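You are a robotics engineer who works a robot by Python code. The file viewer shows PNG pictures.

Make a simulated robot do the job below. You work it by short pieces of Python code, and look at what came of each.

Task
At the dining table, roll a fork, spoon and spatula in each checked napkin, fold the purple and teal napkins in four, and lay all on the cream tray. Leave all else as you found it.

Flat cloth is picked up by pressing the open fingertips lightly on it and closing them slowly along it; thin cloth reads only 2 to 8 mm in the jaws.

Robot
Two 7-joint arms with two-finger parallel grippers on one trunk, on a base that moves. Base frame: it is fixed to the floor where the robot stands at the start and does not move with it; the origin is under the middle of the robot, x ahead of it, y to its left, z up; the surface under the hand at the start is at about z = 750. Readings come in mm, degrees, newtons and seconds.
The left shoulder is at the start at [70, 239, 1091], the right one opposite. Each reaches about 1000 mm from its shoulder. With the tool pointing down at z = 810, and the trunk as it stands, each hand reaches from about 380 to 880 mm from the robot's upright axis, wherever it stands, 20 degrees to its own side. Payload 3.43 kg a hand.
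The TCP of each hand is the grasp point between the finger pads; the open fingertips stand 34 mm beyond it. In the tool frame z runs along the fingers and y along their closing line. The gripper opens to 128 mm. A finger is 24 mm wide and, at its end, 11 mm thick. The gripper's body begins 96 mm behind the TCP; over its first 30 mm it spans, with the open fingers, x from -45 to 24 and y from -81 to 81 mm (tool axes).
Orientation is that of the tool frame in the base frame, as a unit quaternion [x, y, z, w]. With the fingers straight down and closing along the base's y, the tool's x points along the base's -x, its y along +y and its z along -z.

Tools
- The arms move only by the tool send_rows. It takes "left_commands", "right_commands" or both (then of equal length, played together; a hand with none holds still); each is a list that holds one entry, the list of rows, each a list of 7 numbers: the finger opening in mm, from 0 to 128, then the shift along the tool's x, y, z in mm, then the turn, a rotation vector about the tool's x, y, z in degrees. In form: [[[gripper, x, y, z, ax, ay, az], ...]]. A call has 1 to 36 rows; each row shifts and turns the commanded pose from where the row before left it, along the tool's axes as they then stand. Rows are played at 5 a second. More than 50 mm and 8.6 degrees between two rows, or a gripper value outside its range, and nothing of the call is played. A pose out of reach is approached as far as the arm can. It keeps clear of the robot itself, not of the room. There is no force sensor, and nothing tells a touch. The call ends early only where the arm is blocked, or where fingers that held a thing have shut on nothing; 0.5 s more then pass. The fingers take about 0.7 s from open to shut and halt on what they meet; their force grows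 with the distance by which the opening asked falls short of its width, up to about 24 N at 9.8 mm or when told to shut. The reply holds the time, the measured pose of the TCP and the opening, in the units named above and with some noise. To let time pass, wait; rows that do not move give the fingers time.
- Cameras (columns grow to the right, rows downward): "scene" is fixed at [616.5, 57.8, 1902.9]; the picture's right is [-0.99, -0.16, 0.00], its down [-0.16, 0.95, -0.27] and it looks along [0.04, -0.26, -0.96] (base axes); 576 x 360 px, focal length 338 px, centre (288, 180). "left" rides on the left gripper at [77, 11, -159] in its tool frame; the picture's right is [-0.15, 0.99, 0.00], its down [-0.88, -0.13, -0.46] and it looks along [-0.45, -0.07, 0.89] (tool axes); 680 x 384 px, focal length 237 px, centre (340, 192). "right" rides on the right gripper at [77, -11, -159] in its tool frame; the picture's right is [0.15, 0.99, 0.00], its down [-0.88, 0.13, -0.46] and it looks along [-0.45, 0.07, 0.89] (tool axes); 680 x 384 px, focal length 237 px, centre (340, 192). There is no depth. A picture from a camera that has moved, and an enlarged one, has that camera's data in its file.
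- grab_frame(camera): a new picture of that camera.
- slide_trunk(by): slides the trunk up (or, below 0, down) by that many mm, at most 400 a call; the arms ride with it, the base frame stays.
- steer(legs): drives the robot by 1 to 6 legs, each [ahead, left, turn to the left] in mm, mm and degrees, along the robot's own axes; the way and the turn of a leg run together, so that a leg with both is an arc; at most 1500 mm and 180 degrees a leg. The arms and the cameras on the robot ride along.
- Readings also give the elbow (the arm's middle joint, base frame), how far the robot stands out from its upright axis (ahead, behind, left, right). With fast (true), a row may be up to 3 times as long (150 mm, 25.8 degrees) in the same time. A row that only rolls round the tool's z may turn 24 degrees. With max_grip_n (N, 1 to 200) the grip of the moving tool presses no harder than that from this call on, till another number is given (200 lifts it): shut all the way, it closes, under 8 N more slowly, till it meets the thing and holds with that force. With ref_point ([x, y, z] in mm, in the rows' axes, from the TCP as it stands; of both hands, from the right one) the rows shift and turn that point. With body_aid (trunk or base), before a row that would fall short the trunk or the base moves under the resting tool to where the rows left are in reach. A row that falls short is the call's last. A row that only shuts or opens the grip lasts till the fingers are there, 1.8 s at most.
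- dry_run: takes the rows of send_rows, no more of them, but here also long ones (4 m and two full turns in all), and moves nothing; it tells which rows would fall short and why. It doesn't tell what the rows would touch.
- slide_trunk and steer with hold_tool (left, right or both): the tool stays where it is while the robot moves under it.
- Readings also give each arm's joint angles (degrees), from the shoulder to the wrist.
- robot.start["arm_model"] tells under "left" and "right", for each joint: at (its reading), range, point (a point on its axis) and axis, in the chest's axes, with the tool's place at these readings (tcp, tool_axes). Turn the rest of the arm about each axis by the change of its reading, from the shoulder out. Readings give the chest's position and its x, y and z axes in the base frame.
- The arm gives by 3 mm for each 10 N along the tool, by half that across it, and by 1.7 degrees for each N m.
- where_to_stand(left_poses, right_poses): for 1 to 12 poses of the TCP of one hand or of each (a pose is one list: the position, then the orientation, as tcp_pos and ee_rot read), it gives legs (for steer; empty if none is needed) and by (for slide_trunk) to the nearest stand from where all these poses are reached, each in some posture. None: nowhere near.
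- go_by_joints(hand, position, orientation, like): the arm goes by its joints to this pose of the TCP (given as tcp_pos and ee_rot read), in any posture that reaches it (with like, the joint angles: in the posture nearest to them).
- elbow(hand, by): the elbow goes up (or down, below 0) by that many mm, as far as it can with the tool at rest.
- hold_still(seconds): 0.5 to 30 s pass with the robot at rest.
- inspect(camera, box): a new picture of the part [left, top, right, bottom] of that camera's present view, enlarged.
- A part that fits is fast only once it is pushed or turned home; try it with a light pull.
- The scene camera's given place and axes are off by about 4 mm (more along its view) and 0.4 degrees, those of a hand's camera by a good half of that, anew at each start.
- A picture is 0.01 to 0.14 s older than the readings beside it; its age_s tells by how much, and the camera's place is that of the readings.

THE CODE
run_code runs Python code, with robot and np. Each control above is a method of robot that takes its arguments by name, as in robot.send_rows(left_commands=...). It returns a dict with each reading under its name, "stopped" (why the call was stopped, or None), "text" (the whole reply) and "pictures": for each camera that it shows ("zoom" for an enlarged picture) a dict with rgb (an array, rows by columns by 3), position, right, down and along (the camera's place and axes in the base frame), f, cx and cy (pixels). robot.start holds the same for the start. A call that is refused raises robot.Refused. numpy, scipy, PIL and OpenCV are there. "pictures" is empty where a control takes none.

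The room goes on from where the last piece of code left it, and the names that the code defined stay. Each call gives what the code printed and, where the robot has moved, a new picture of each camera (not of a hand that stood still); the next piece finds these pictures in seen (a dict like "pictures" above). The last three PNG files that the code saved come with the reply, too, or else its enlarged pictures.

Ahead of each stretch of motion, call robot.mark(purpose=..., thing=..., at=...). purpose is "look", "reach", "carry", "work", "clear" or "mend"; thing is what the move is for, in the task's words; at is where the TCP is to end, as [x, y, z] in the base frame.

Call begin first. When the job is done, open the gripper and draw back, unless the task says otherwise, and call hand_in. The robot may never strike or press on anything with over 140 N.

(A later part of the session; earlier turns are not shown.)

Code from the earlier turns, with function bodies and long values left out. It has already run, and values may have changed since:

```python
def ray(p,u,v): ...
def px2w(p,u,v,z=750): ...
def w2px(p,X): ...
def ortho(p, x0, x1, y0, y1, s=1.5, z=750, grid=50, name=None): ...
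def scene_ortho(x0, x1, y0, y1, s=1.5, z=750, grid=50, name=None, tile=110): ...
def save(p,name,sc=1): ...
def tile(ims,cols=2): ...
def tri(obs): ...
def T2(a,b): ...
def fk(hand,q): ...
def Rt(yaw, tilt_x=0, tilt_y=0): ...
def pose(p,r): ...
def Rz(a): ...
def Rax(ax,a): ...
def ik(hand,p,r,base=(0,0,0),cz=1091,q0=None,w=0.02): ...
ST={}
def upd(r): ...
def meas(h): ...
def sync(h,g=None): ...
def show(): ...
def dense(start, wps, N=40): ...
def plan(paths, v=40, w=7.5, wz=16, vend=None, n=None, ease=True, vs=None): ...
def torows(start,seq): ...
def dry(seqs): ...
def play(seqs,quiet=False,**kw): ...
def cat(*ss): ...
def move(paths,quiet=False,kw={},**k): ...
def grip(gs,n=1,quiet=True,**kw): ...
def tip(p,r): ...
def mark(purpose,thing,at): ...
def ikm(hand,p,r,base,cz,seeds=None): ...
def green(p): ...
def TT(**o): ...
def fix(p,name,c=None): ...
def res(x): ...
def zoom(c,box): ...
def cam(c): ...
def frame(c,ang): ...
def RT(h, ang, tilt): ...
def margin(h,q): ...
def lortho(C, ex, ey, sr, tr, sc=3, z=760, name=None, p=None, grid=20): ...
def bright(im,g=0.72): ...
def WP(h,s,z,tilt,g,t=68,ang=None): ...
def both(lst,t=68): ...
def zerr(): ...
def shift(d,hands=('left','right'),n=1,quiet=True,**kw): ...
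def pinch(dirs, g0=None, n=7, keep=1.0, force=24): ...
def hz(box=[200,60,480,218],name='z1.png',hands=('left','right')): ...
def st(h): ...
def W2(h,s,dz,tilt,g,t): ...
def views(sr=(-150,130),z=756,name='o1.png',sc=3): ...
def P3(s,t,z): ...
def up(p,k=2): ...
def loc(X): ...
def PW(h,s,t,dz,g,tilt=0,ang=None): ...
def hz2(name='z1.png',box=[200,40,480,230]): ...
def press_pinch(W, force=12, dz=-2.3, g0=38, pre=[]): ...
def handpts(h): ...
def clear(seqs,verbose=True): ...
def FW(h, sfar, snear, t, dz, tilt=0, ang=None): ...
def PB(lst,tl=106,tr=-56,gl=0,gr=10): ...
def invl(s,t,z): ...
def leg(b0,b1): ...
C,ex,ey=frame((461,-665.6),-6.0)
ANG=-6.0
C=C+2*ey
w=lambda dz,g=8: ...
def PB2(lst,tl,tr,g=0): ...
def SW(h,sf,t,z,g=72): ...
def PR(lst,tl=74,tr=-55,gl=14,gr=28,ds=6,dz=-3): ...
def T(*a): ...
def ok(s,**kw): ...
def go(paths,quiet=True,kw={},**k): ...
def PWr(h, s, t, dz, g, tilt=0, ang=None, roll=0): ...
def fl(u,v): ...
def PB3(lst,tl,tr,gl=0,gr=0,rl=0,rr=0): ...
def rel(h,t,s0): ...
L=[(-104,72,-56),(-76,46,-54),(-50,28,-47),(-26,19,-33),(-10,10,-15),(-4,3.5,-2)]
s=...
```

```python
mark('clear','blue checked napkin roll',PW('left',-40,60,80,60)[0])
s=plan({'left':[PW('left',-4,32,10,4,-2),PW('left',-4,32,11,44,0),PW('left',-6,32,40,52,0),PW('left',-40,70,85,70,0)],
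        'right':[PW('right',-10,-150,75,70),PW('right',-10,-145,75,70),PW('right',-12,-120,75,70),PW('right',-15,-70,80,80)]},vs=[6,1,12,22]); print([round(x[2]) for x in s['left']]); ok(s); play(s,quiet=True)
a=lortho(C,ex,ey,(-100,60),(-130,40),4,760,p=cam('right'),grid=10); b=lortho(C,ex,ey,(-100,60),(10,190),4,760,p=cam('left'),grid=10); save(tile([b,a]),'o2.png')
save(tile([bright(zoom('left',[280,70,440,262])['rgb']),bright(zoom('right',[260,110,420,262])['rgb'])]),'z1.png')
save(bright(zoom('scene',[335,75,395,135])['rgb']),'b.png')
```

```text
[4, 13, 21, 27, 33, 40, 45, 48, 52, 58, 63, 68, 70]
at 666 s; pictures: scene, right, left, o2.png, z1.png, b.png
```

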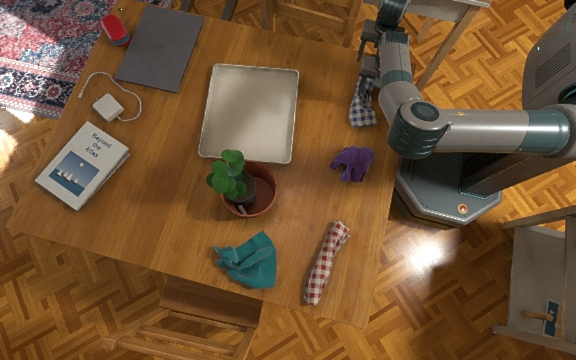

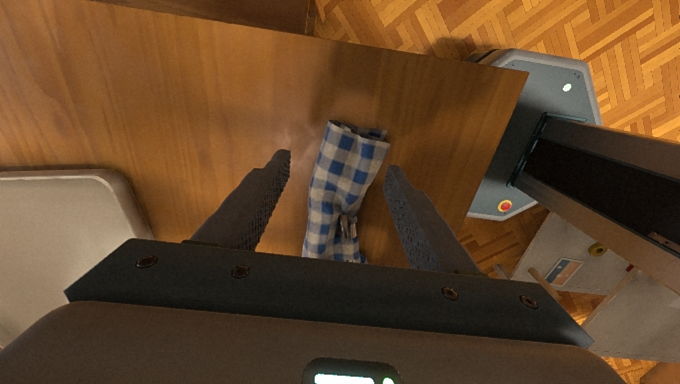

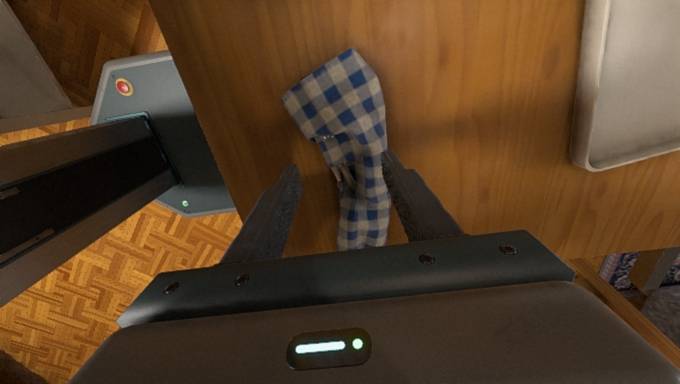

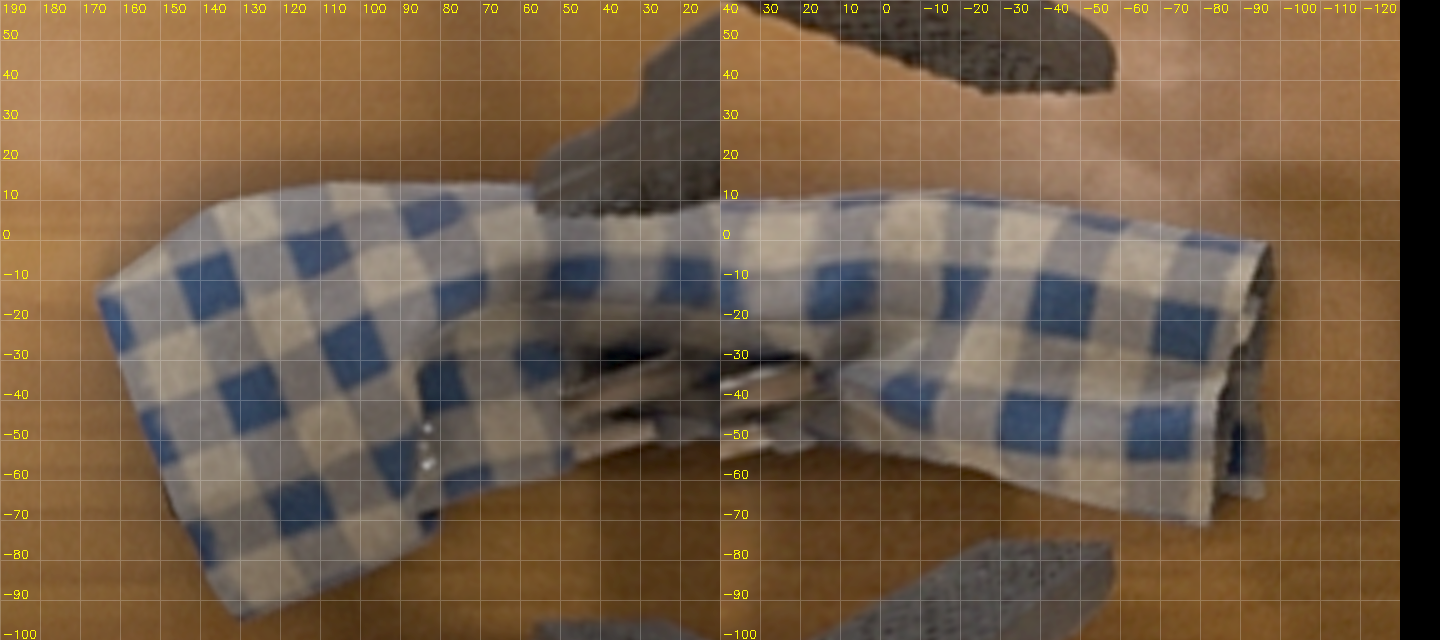

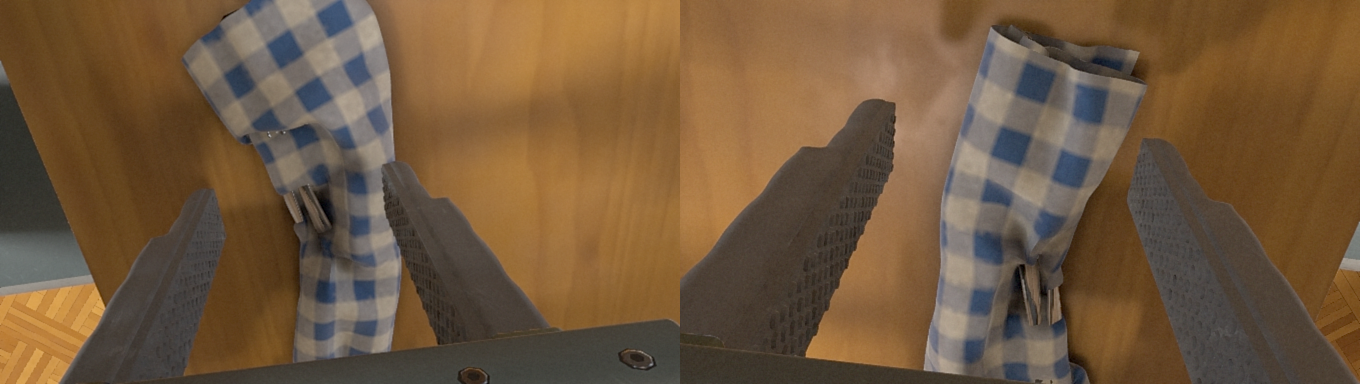

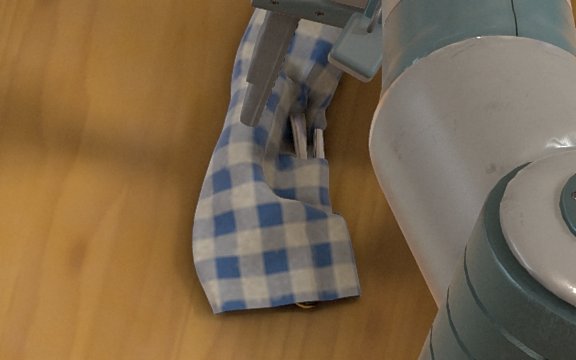

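```python
pL=zoom('left',[305,120,385,215]); pR=zoom('right',[315,190,385,262]); save(tile([bright(pL['rgb']),bright(pR['rgb'])]),'z1.png')
pS=zoom('scene',[348,80,384,130]); save(bright(pS['rgb']),'b.png')
save(tile([bright(zoom('left',[270,40,400,150])['rgb']),bright(zoom('right',[310,105,410,175])['rgb'])]),'c.png')
```

```text
at 666 s; pictures: z1.png, b.png, c.png
```

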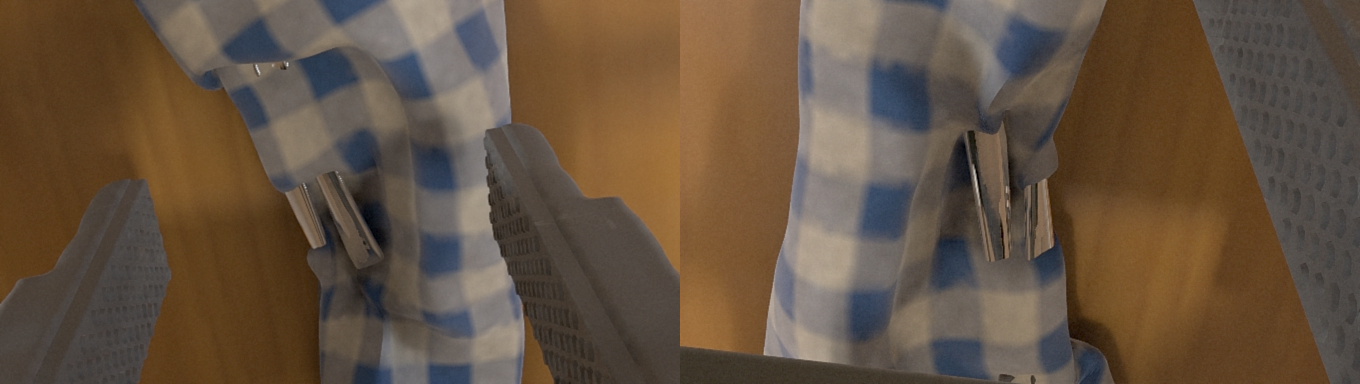

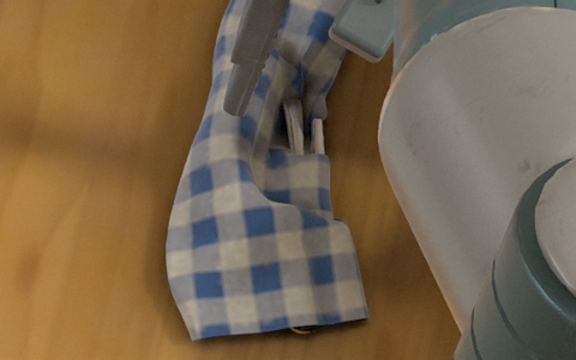

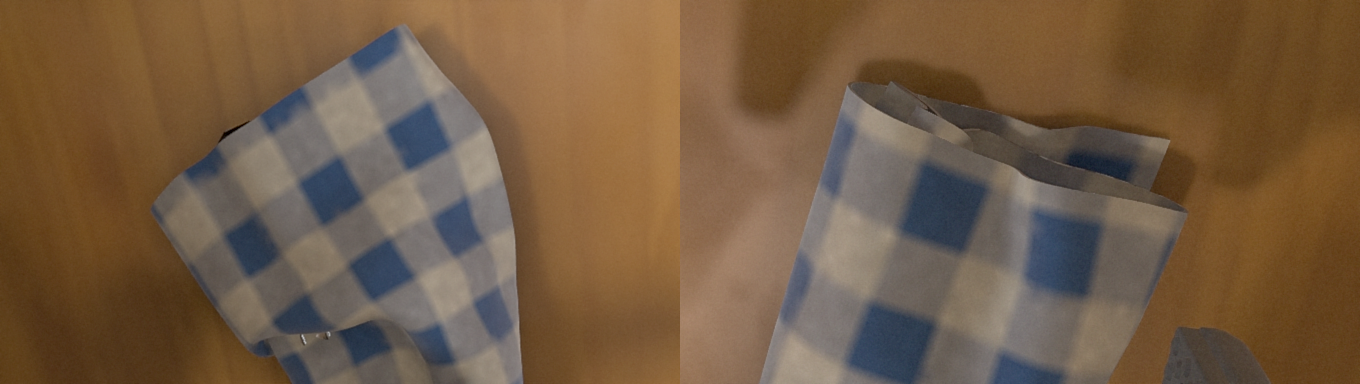

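```python
mark('mend','blue checked napkin roll',PW('left',-30,150,50,60)[0])
s=plan({'left':[PWr('left',-35,165,48,84,0,ANG+15,-30)],'right':[PWr('right',-25,-105,48,84,0,ANG-5,30)]},v=22); ok(s); clear(s); play(s,quiet=True)
pL=zoom('left',[270,130,420,230]); pR=zoom('right',[270,130,420,230]); save(tile([bright(pL['rgb'])[::-1,::-1],bright(pR['rgb'])[::-1,::-1]]),'z1.png')
```

```text
{'left': {'pot': 250, 'leaves': 286, 'body_z': 149}, 'right': {'pot': 517, 'leaves': 528, 'body_z': 146}}
at 669 s; pictures: scene, right, left, z1.png
```

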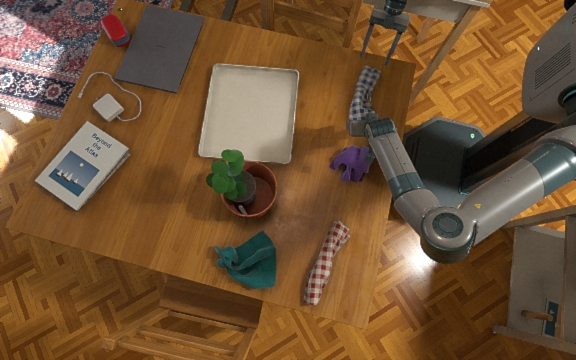

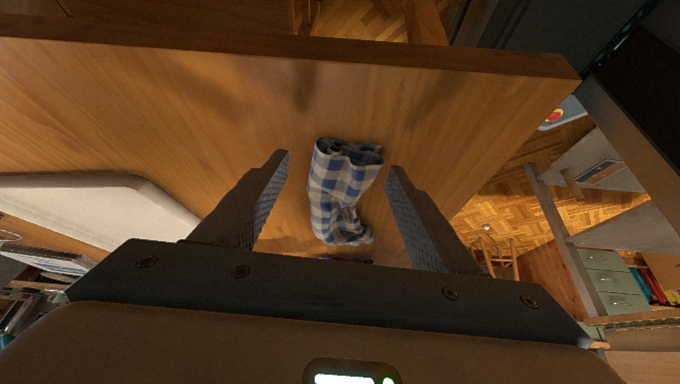

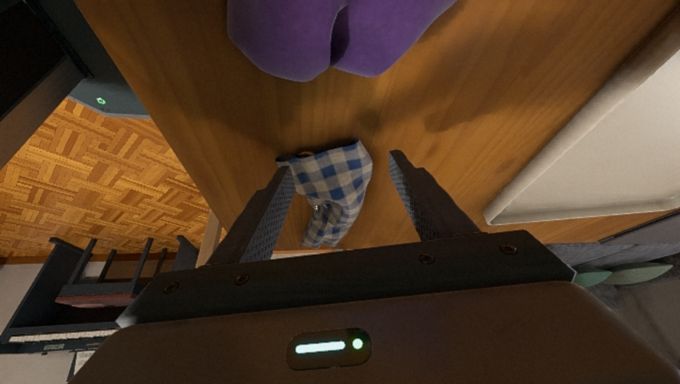

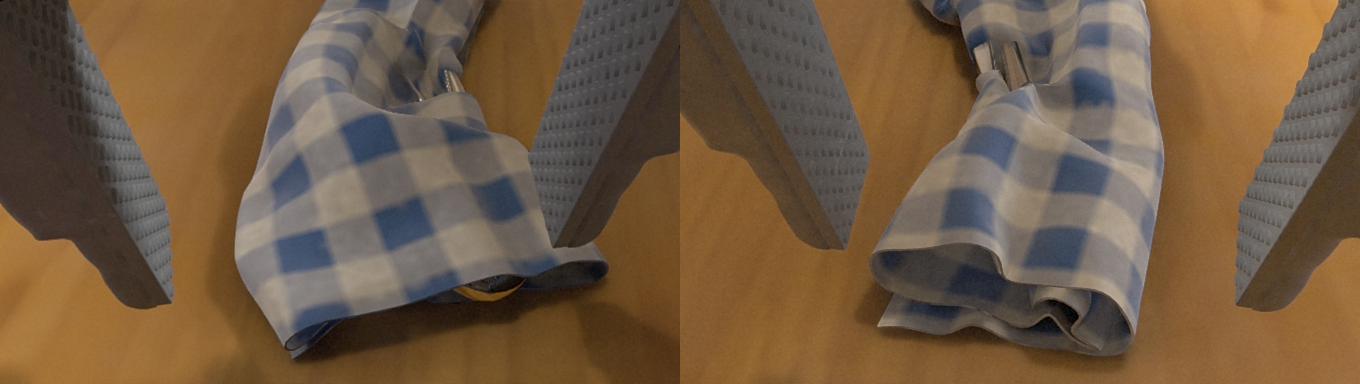

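```python
A=ANG+18
mark('mend','outer layer of the blue roll',PW('left',3,128,1,0,0,A)[0])
go({'left':[PW('left',3,130,34,24,0,A),PW('left',3,128,10,24,0,A),PW('left',3,128,1.5,24,0,A)]},vs=[20,12,4]); z=zerr(); print(z)
if z['left'][1]<3:
    play(plan({'left':[PW('left',3,128,1,0,0,A)]},n=6),quiet=True,max_grip_n=8); grip({'left':0},n=2); print(ST['left_opening'])
    if ST['left_opening']>1:
        go({'left':[PW('left',10,128,14,0,0,A),PW('left',14,125,52,0,0,ANG+8)]},vs=[8,12]); print(ST['left_opening'])
pL=zoom('left',[220,90,440,262]); pR=zoom('right',[270,130,420,262]); save(tile([bright(pL['rgb']),bright(pR['rgb'])[::-1,::-1]]),'z1.png')
save(bright(zoom('scene',[325,60,405,140])['rgb']),'b.png')
```

```text
{'left': (np.float64(753.4), np.float64(0.4)), 'right': (np.float64(791.2), np.float64(-0.4))}
7.3
6.9
at 677 s; pictures: scene, left, z1.png, b.png
```

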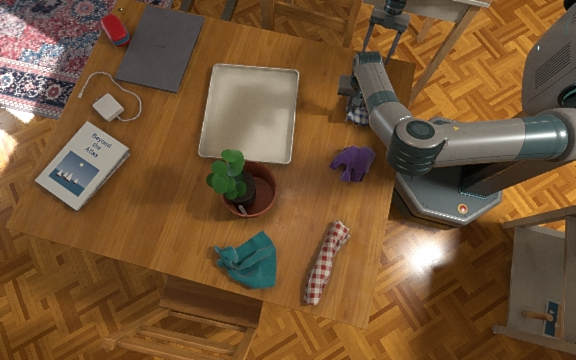

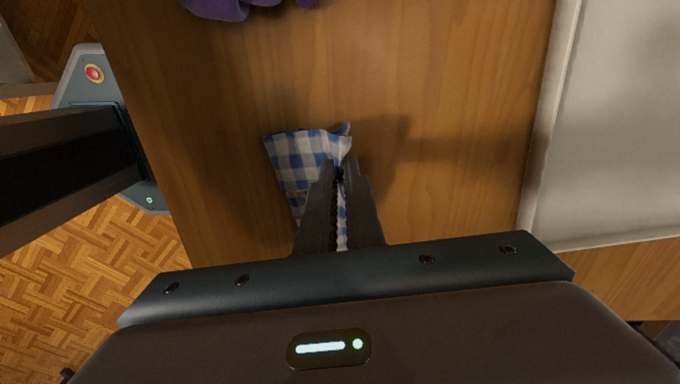

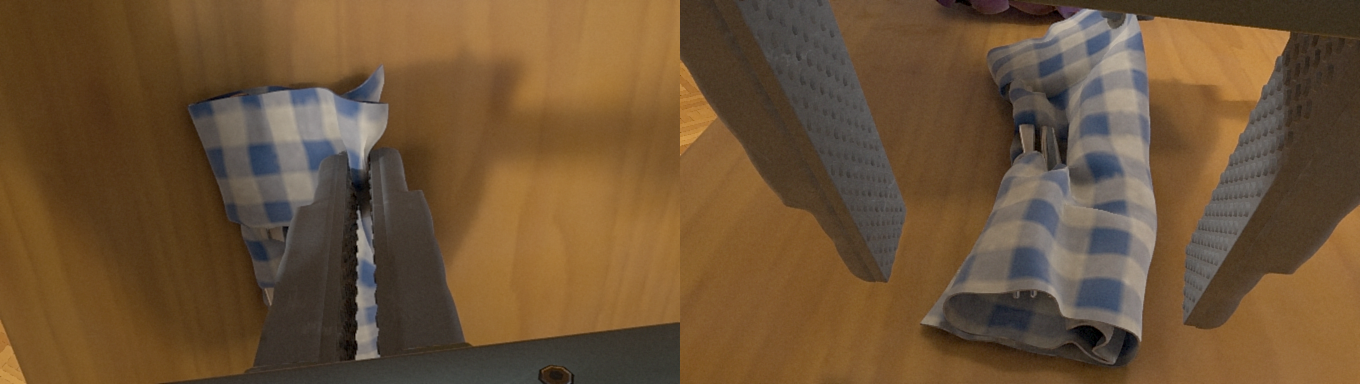

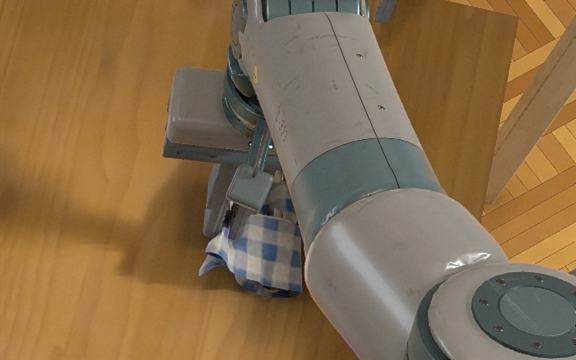

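```python
save(bright(zoom('scene',[340,100,380,130])['rgb']),'b.png')
save(bright(zoom('left',[255,110,365,185])['rgb']),'a.png')
```

```text
at 679 s; pictures: b.png, a.png
```

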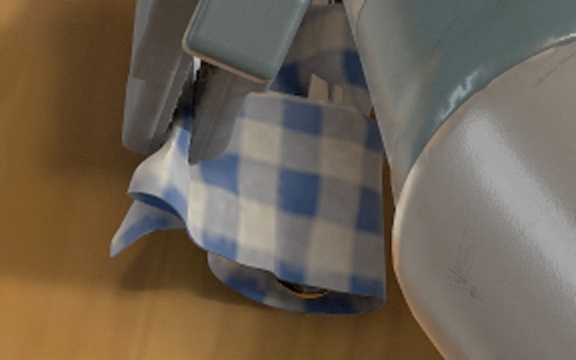

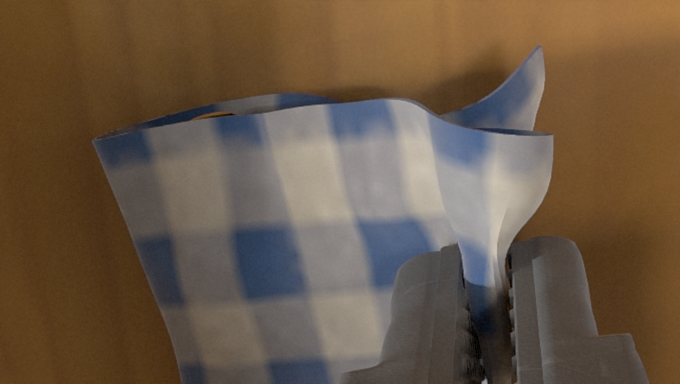

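```python
go({'left':[PW('left',75,118,62,0,0,ANG),PW('left',70,112,84,0,0,ANG)],'right':[PWr('right',10,-100,55,84,0,ANG-5,30),PWr('right',15,-100,58,84,0,ANG-5,30)]},vs=[14,10]); print(ST['left_opening'])
pL=zoom('left',[200,90,440,262]); pR=zoom('right',[250,130,430,262]); save(tile([bright(pL['rgb']),bright(pR['rgb'])[::-1,::-1]]),'z1.png')
save(bright(zoom('scene',[315,60,405,140])['rgb']),'b.png')
```

```text
6.9
at 682 s; pictures: scene, right, left, z1.png, b.png
```

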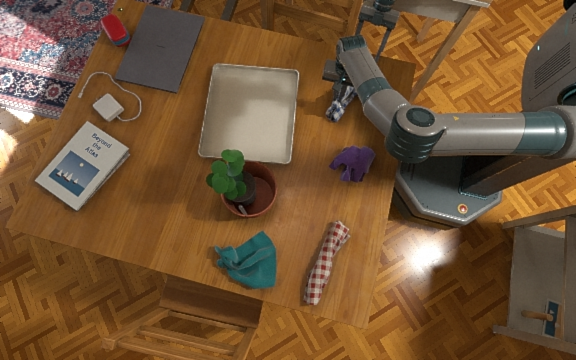

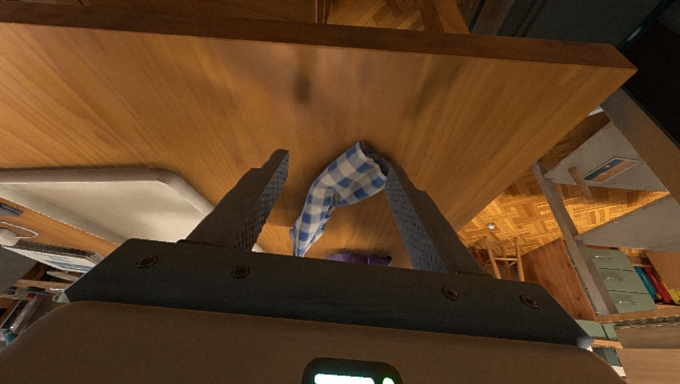

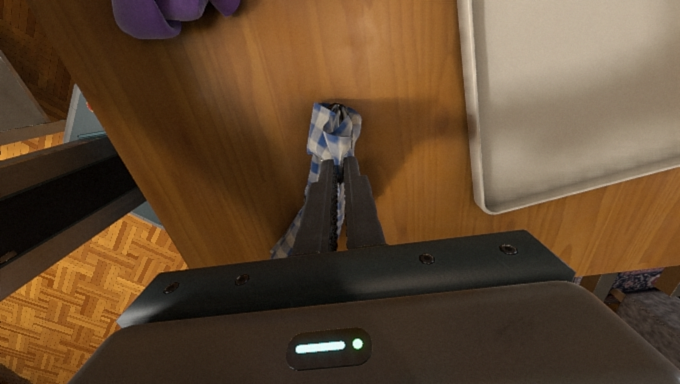

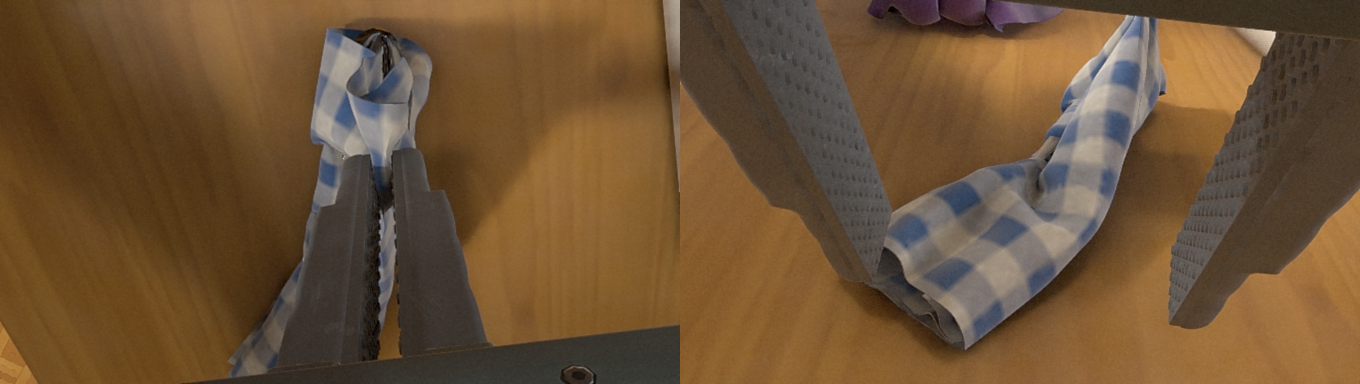

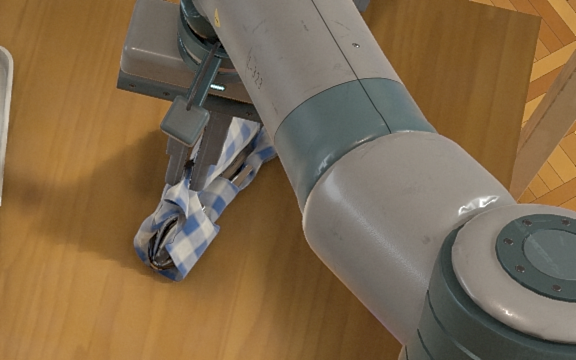

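```python
go({'left':[PW('left',35,128,76,0,4,ANG-10),PW('left',-12,150,45,0,8,ANG-20)],'right':[PWr('right',25,-85,62,84,0,ANG-15,22),PWr('right',35,-70,70,84,0,ANG-25,15)]},vs=[12,12]); print(ST['left_opening'])
pL=zoom('left',[250,90,490,262]); pR=zoom('right',[240,100,460,262]); save(tile([bright(pL['rgb']),bright(pR['rgb'])]),'z1.png')
save(bright(zoom('scene',[315,60,405,140])['rgb']),'b.png')
```

```text
6.6
at 689 s; pictures: scene, right, left, z1.png, b.png
```

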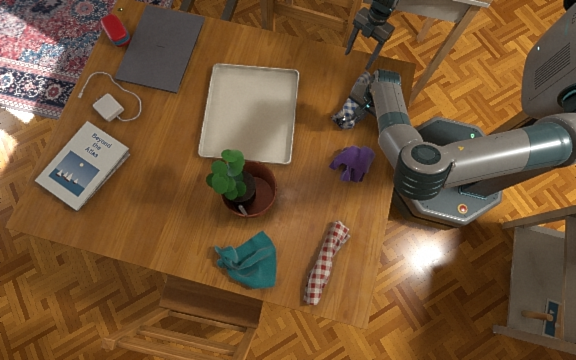

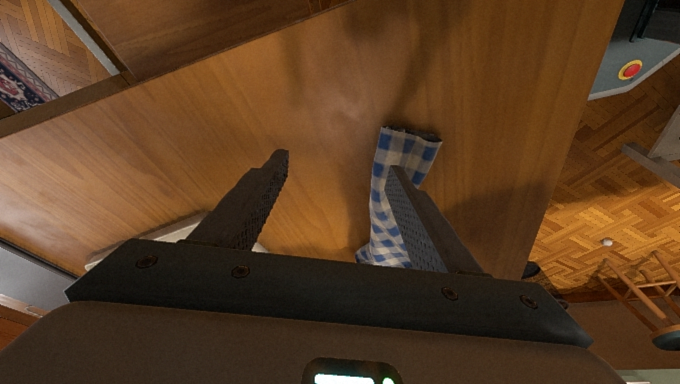

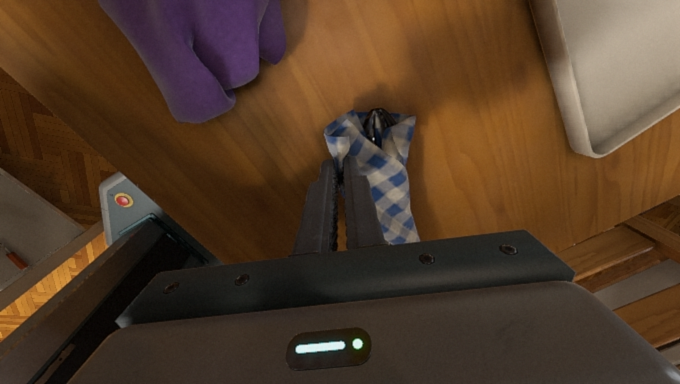

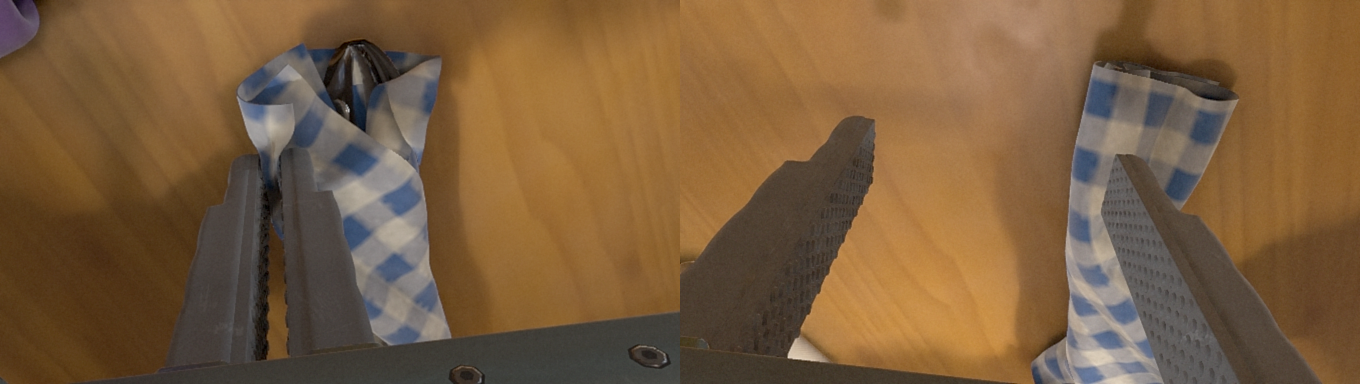

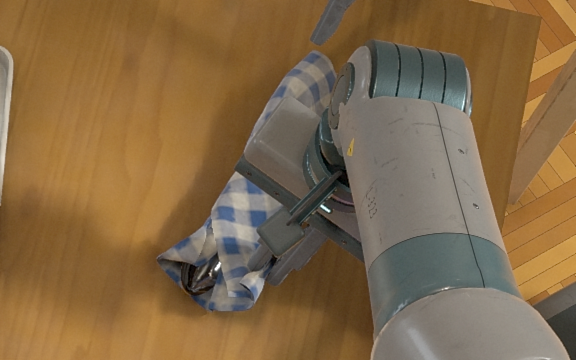

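```python
go({'right':[PWr('right',-8,-62,52,44,0,ANG-22,18)]},v=18)
lortho(C,ex,ey,(-90,90),(-130,80),5,760,'o2.png',p=cam('right'),grid=10)
pR=zoom('right',[290,90,420,190]); save(bright(pR['rgb'])[::-1,::-1],'a.png')
```

```text
at 691 s; pictures: scene, right, o2.png, a.png
```

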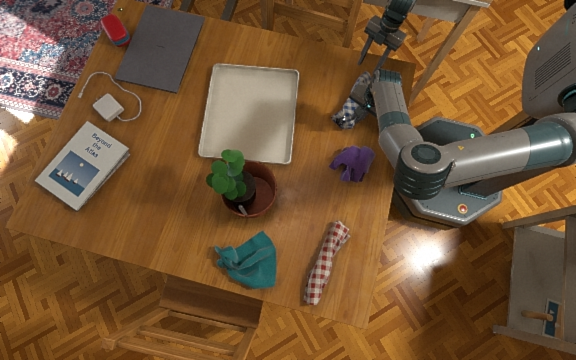

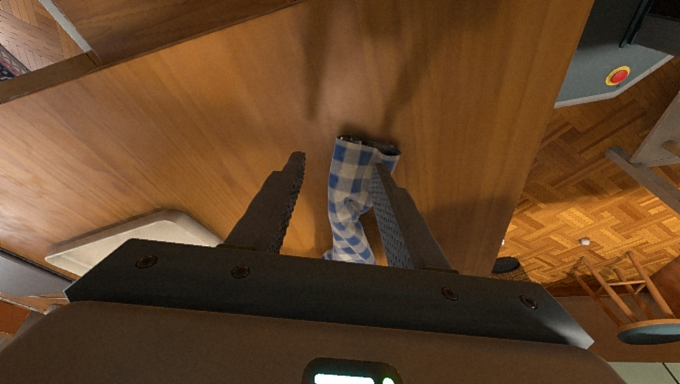

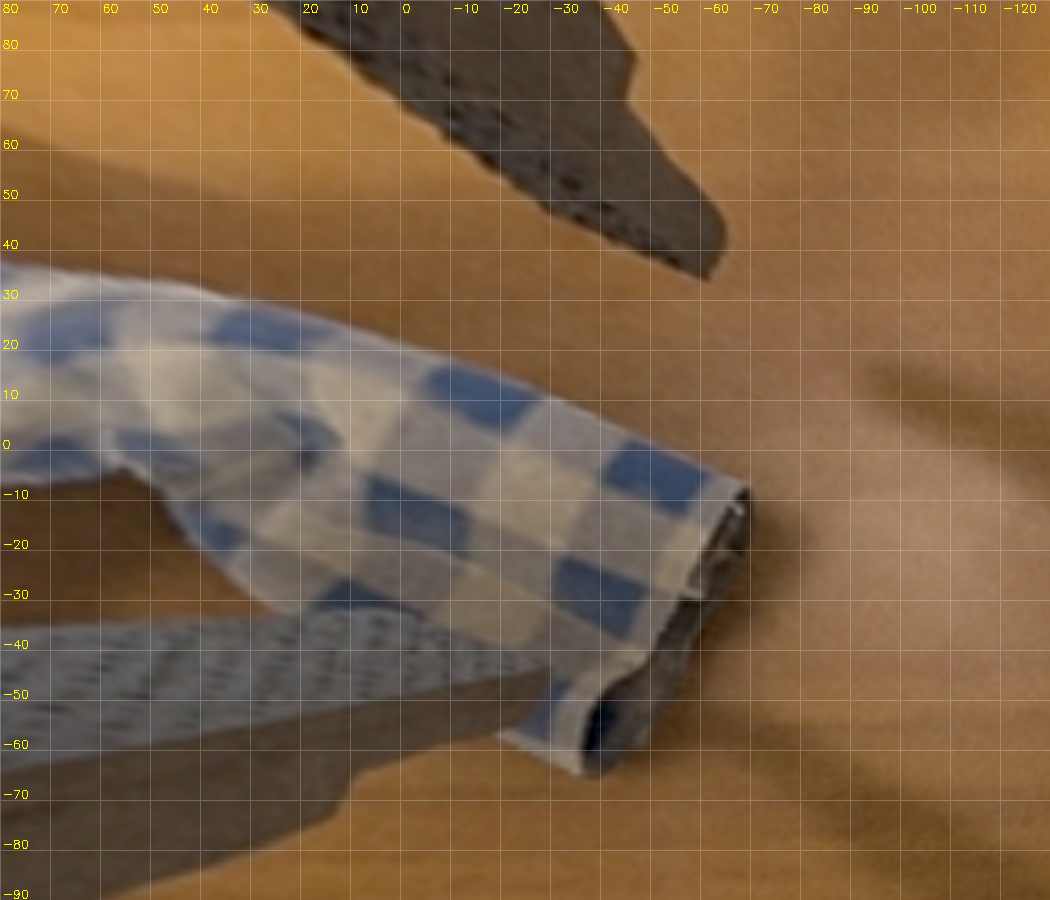

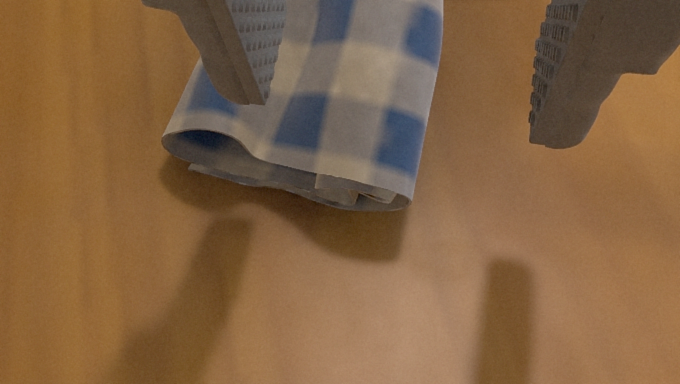

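```python
go({'left':[PW('left',30,140,95,0,4,ANG-20),PW('left',50,118,150,0,0,ANG-20)],'right':[PWr('right',20,-80,66,84,0,ANG-15,30),PWr('right',45,-90,75,100,0,ANG-5,40)]},vs=[14,12]); print(ST['left_opening'])
pL=zoom('left',[230,90,470,262]); pR=zoom('right',[240,100,460,262]); save(tile([bright(pL['rgb']),bright(pR['rgb'])[::-1,::-1]]),'z1.png')
save(bright(zoom('scene',[315,60,405,140])['rgb']),'b.png')
```

```text
6.3
at 694 s; pictures: scene, right, left, z1.png, b.png
```

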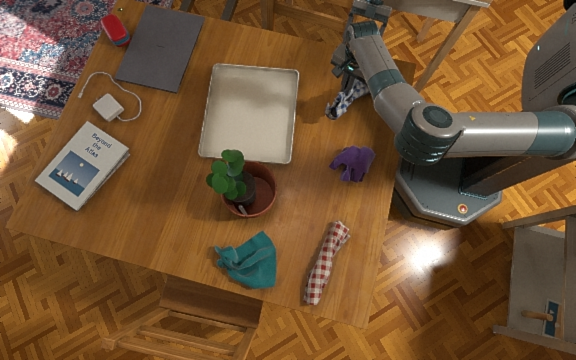

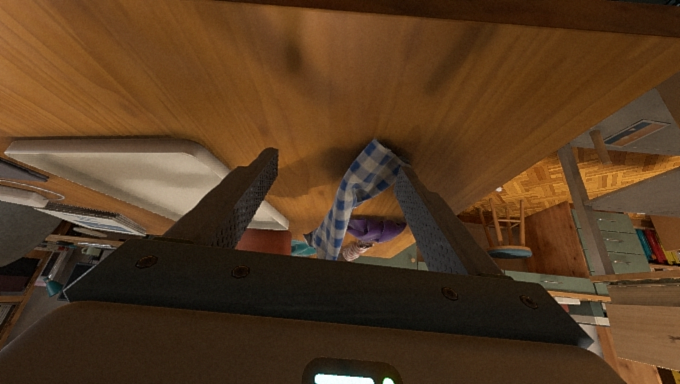

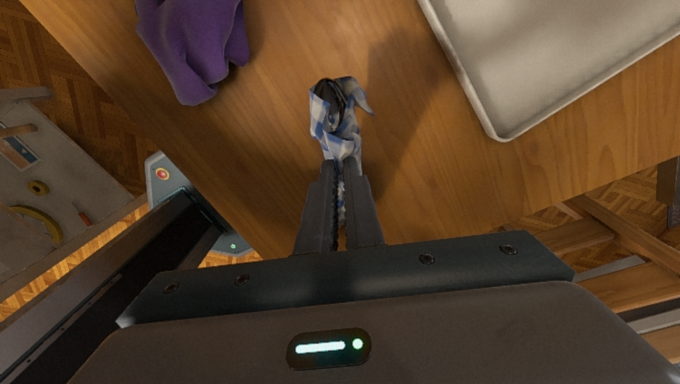

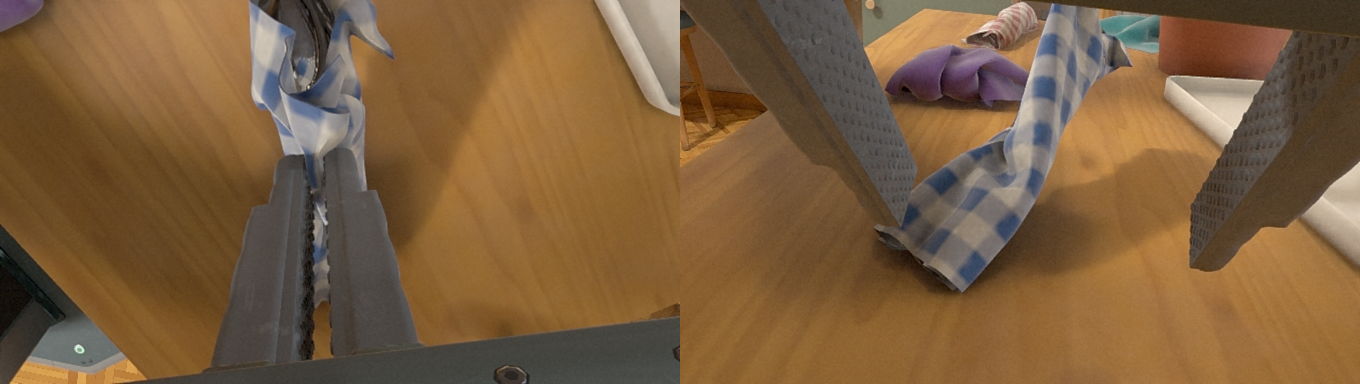

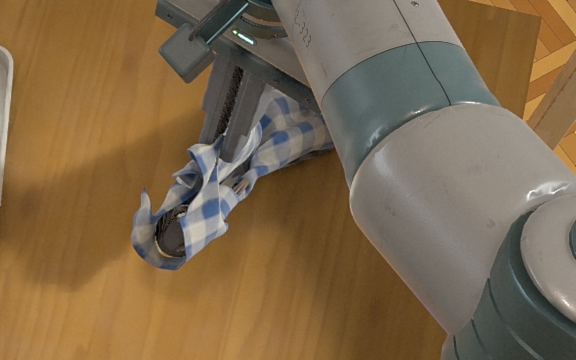

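```python
go({'left':[PW('left',42,122,100,0,0,ANG-20),PW('left',22,112,60,0,0,ANG-20),PW('left',2,100,30,0,0,ANG-20)],'right':[PWr('right',20,-90,70,80,0,ANG-15,30),PWr('right',-10,-90,66,70,0,ANG-22,18),PWr('right',-35,-80,60,70,0,ANG-25,8)]},vs=[14,12,10]); print(ST['left_opening'])
go({'left':[PW('left',2,100,31,24,0,ANG-20),PW('left',4,104,56,30,0,ANG-20),PW('left',60,150,66,60,0,ANG-25)]},vs=[2,12,20])
pL=zoom('left',[280,100,420,230]); pR=zoom('right',[260,100,440,262]); save(tile([bright(pL['rgb']),bright(pR['rgb'])]),'z1.png')
a=lortho(C,ex,ey,(-90,120),(-110,70),4,760,p=cam('right'),grid=10); b=lortho(C,ex,ey,(-90,120),(40,220),4,760,p=cam('left'),grid=10); save(tile([b,a]),'o2.png')
```

```text
6.3
at 700 s; pictures: scene, right, left, z1.png, o2.png
```

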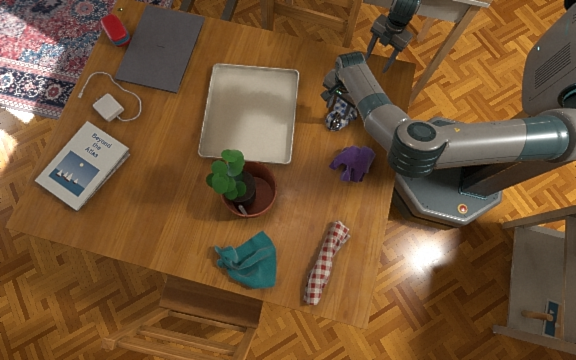

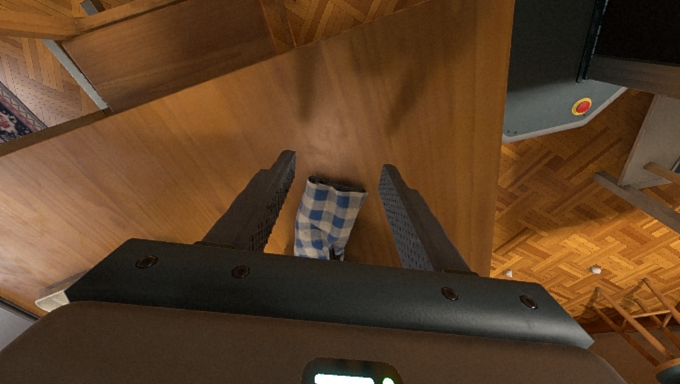

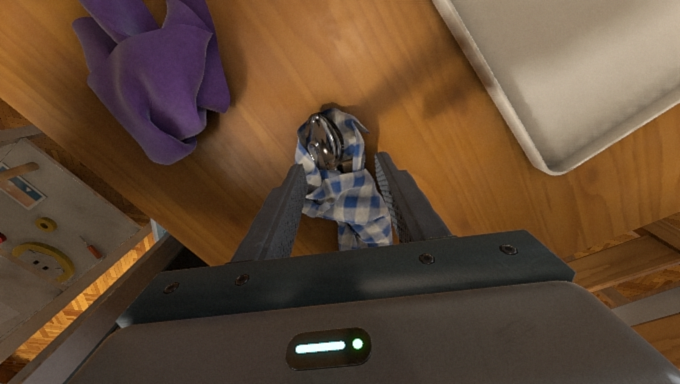

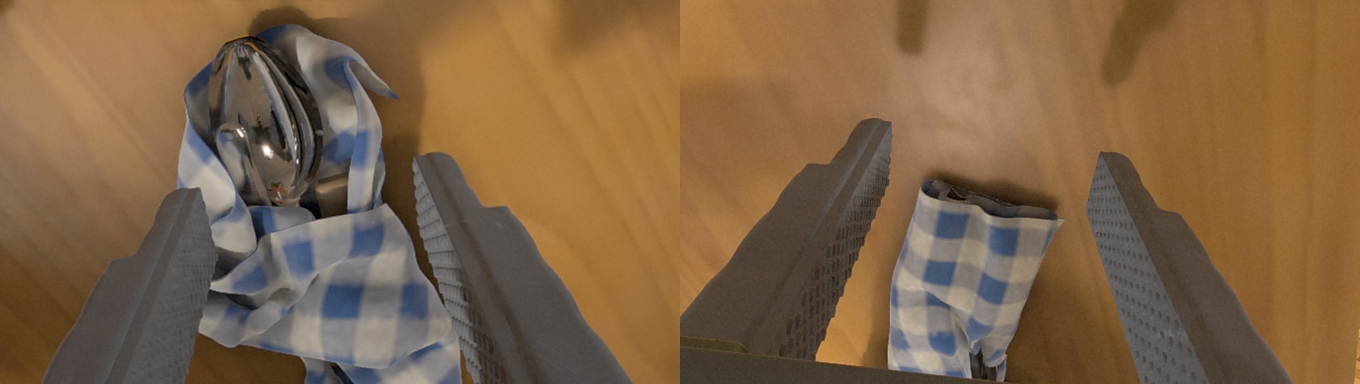

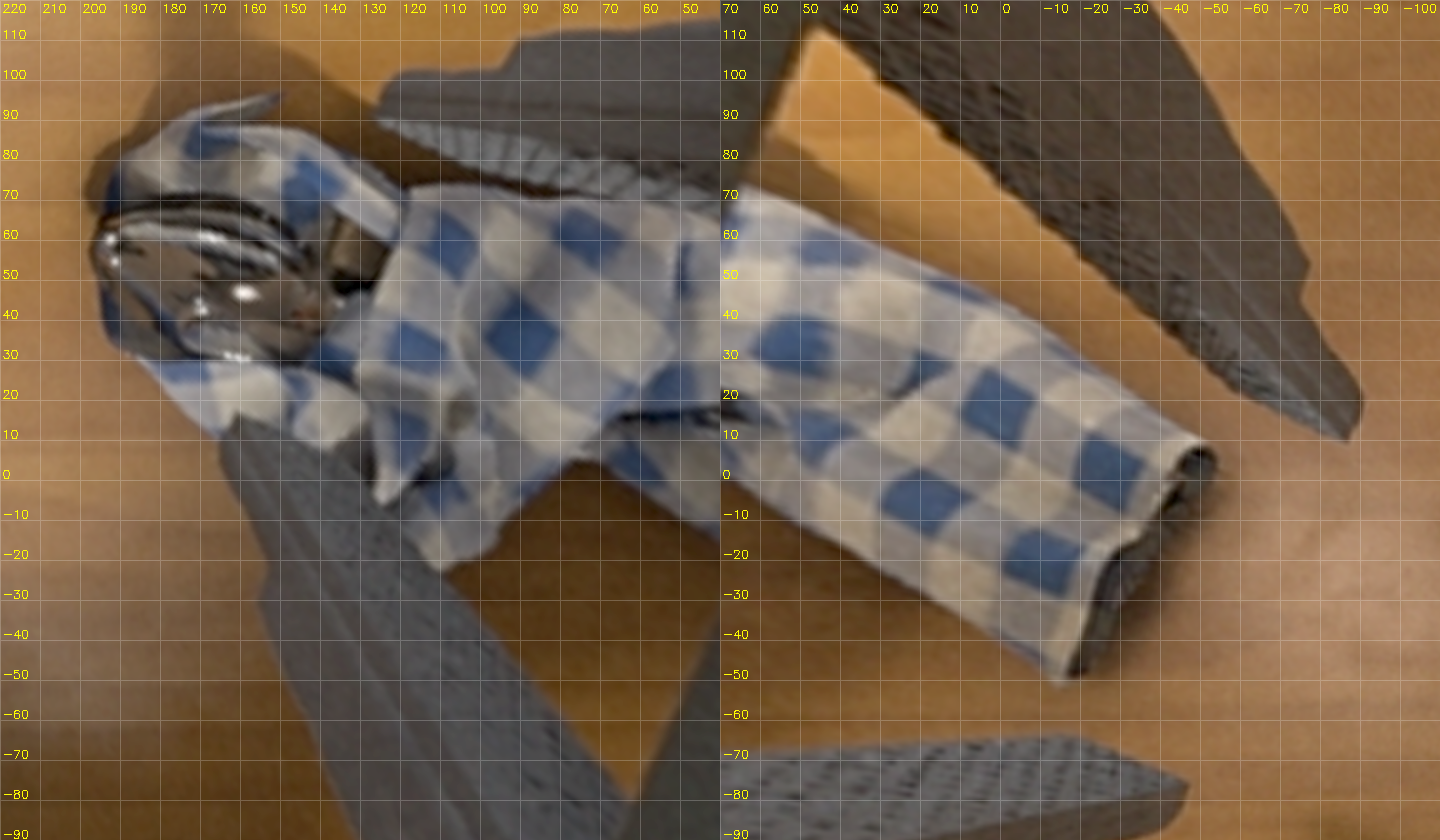

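```python
AR=ANG-32; AL=ANG-16
pLa=zoom('left',[280,100,380,180])
mark('mend','spoon',PW('left',53,183,8,52,0,AL)[0])
go({'left':[PW('left',54,178,48,54,0,AL),PW('left',54,183,34,54,0,AL),PW('left',54,183,32,54,0,AL)],'right':[PW('right',0,-42,40,28,0,AR),PW('right',5.5,-35,14,28,0,AR),PW('right',5.5,-35,3.5,28,0,AR)]},vs=[20,12,4]); z=zerr(); print(z)
pLb=zoom('left',[290,120,390,200])
save(tile([bright(pLa['rgb']),bright(pLb['rgb'])]),'z1.png')
save(bright(zoom('right',[270,100,430,230])['rgb']),'a.png')
lortho(C,ex,ey,(0,110),(110,220),7,764,'o2.png',p=cam('left'),grid=10)
```

```text
{'left': (np.float64(782.1), np.float64(-1.4)), 'right': (np.float64(751.8), np.float64(0.1))}
at 703 s; pictures: scene, right, left, z1.png, a.png, o2.png
```

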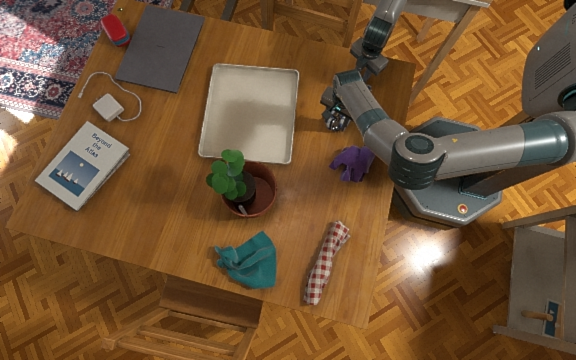

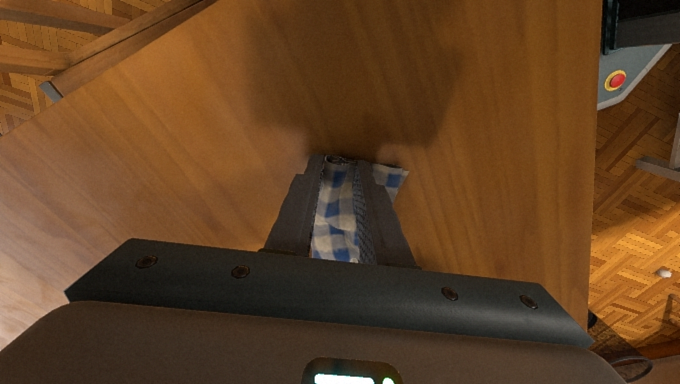

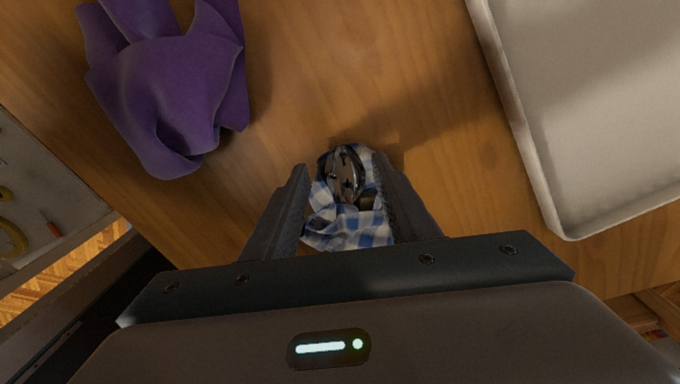

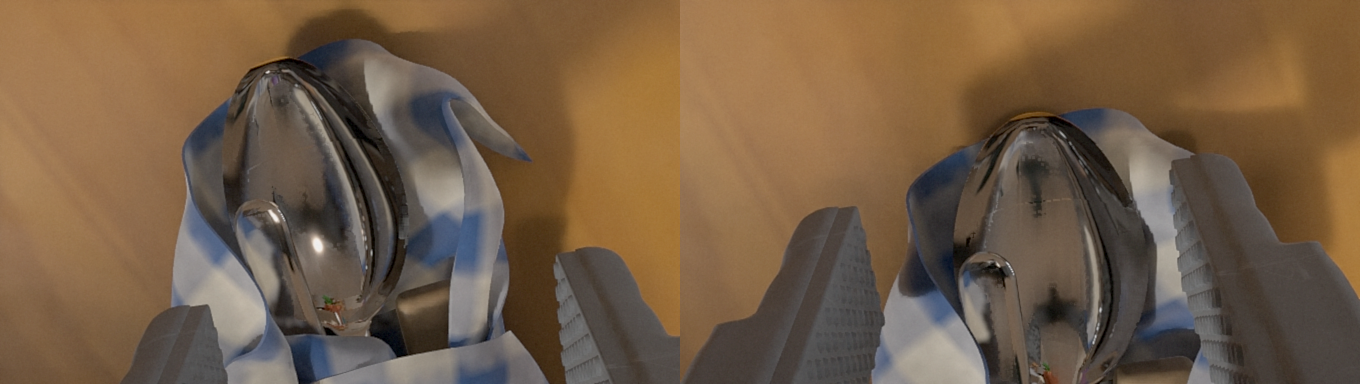

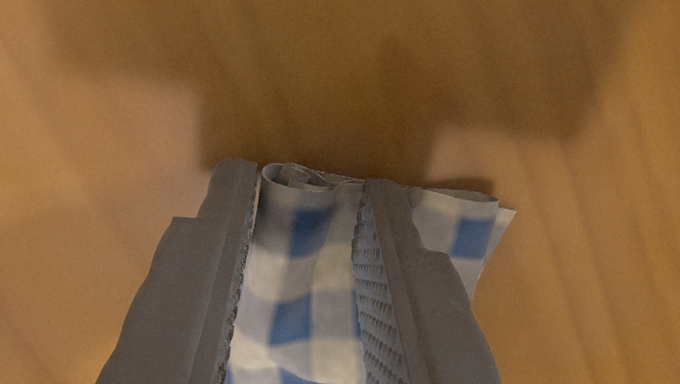

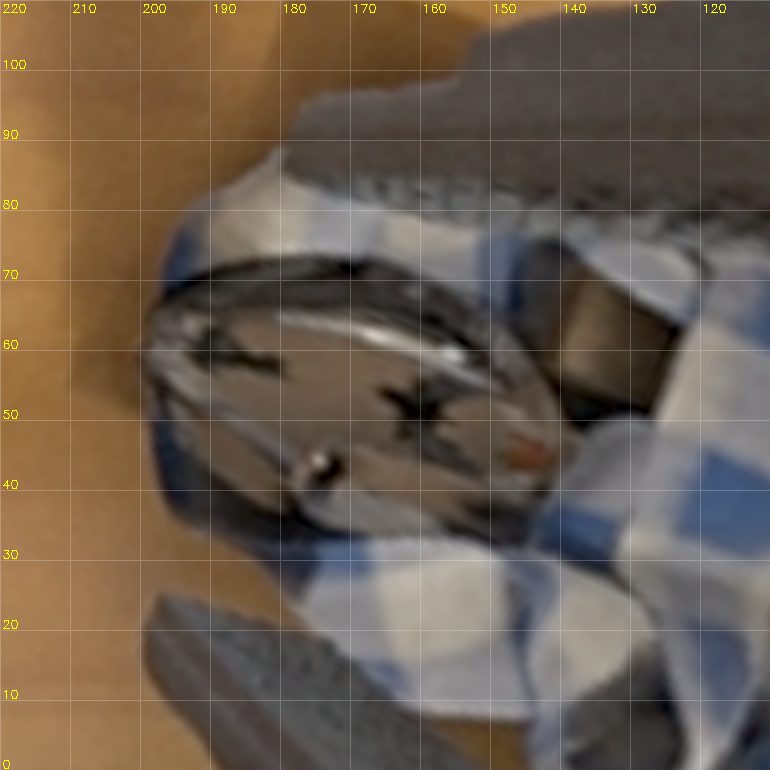

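```python
b=T((pLa,278,60),(pLb,352,114)); f=T((pLa,258,200),(pLb,308,252)); T((pLa,342,335),(pLb,392,398)); T((pLa,398,292),(pLb,445,362))
play(plan({'right':[PW('right',5.5,-35,1.5,0,0,AR)]},n=7),quiet=True,max_grip_n=20); grip({'right':0},n=1); print(ST['right_opening'],zerr())
```

```text
[ 62.3 196.    0.8] [0.8 0.8]
[ 41.8 174.2   5.4] [1.2 1.2]
[ 44.9 142.3  21. ] [3. 3.]
[ 57.7 140.    9.7] [1.9 1.9]
4.0 {'left': (np.float64(782.1), np.float64(-1.4)), 'right': (np.float64(751.2), np.float64(1.5))}
at 714 s; pictures: scene, right
```

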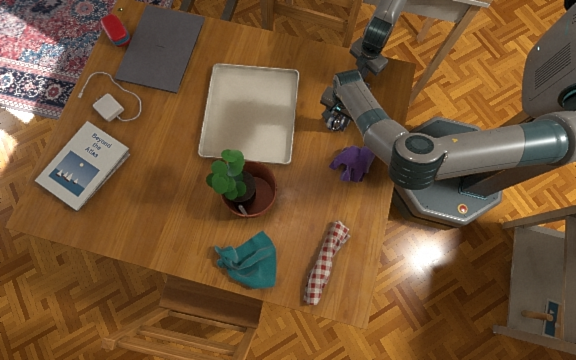

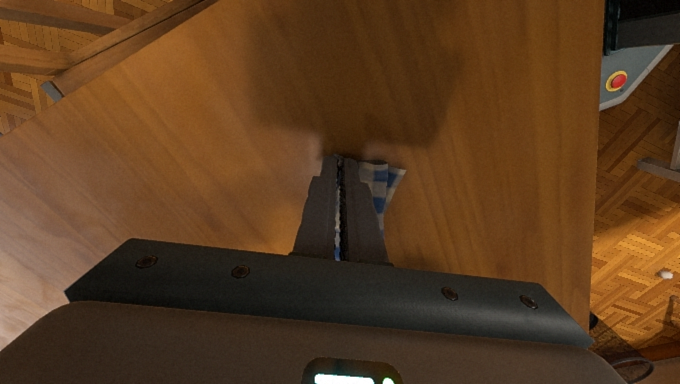

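```python
lortho(C,ex,ey,(0,110),(110,220),5,764,'o2.png',p=cam('left'),grid=10)
go({'left':[PW('left',56,182,18,46,0,AL),PW('left',56,182,5,46,0,AL)]},vs=[10,5]); print(zerr())
save(bright(zoom('left',[290,120,390,200])['rgb']),'a.png')
```

```text
{'left': (np.float64(755.3), np.float64(-1.2)), 'right': (np.float64(751.2), np.float64(1.5))}
at 719 s; pictures: scene, left, o2.png, a.png
```

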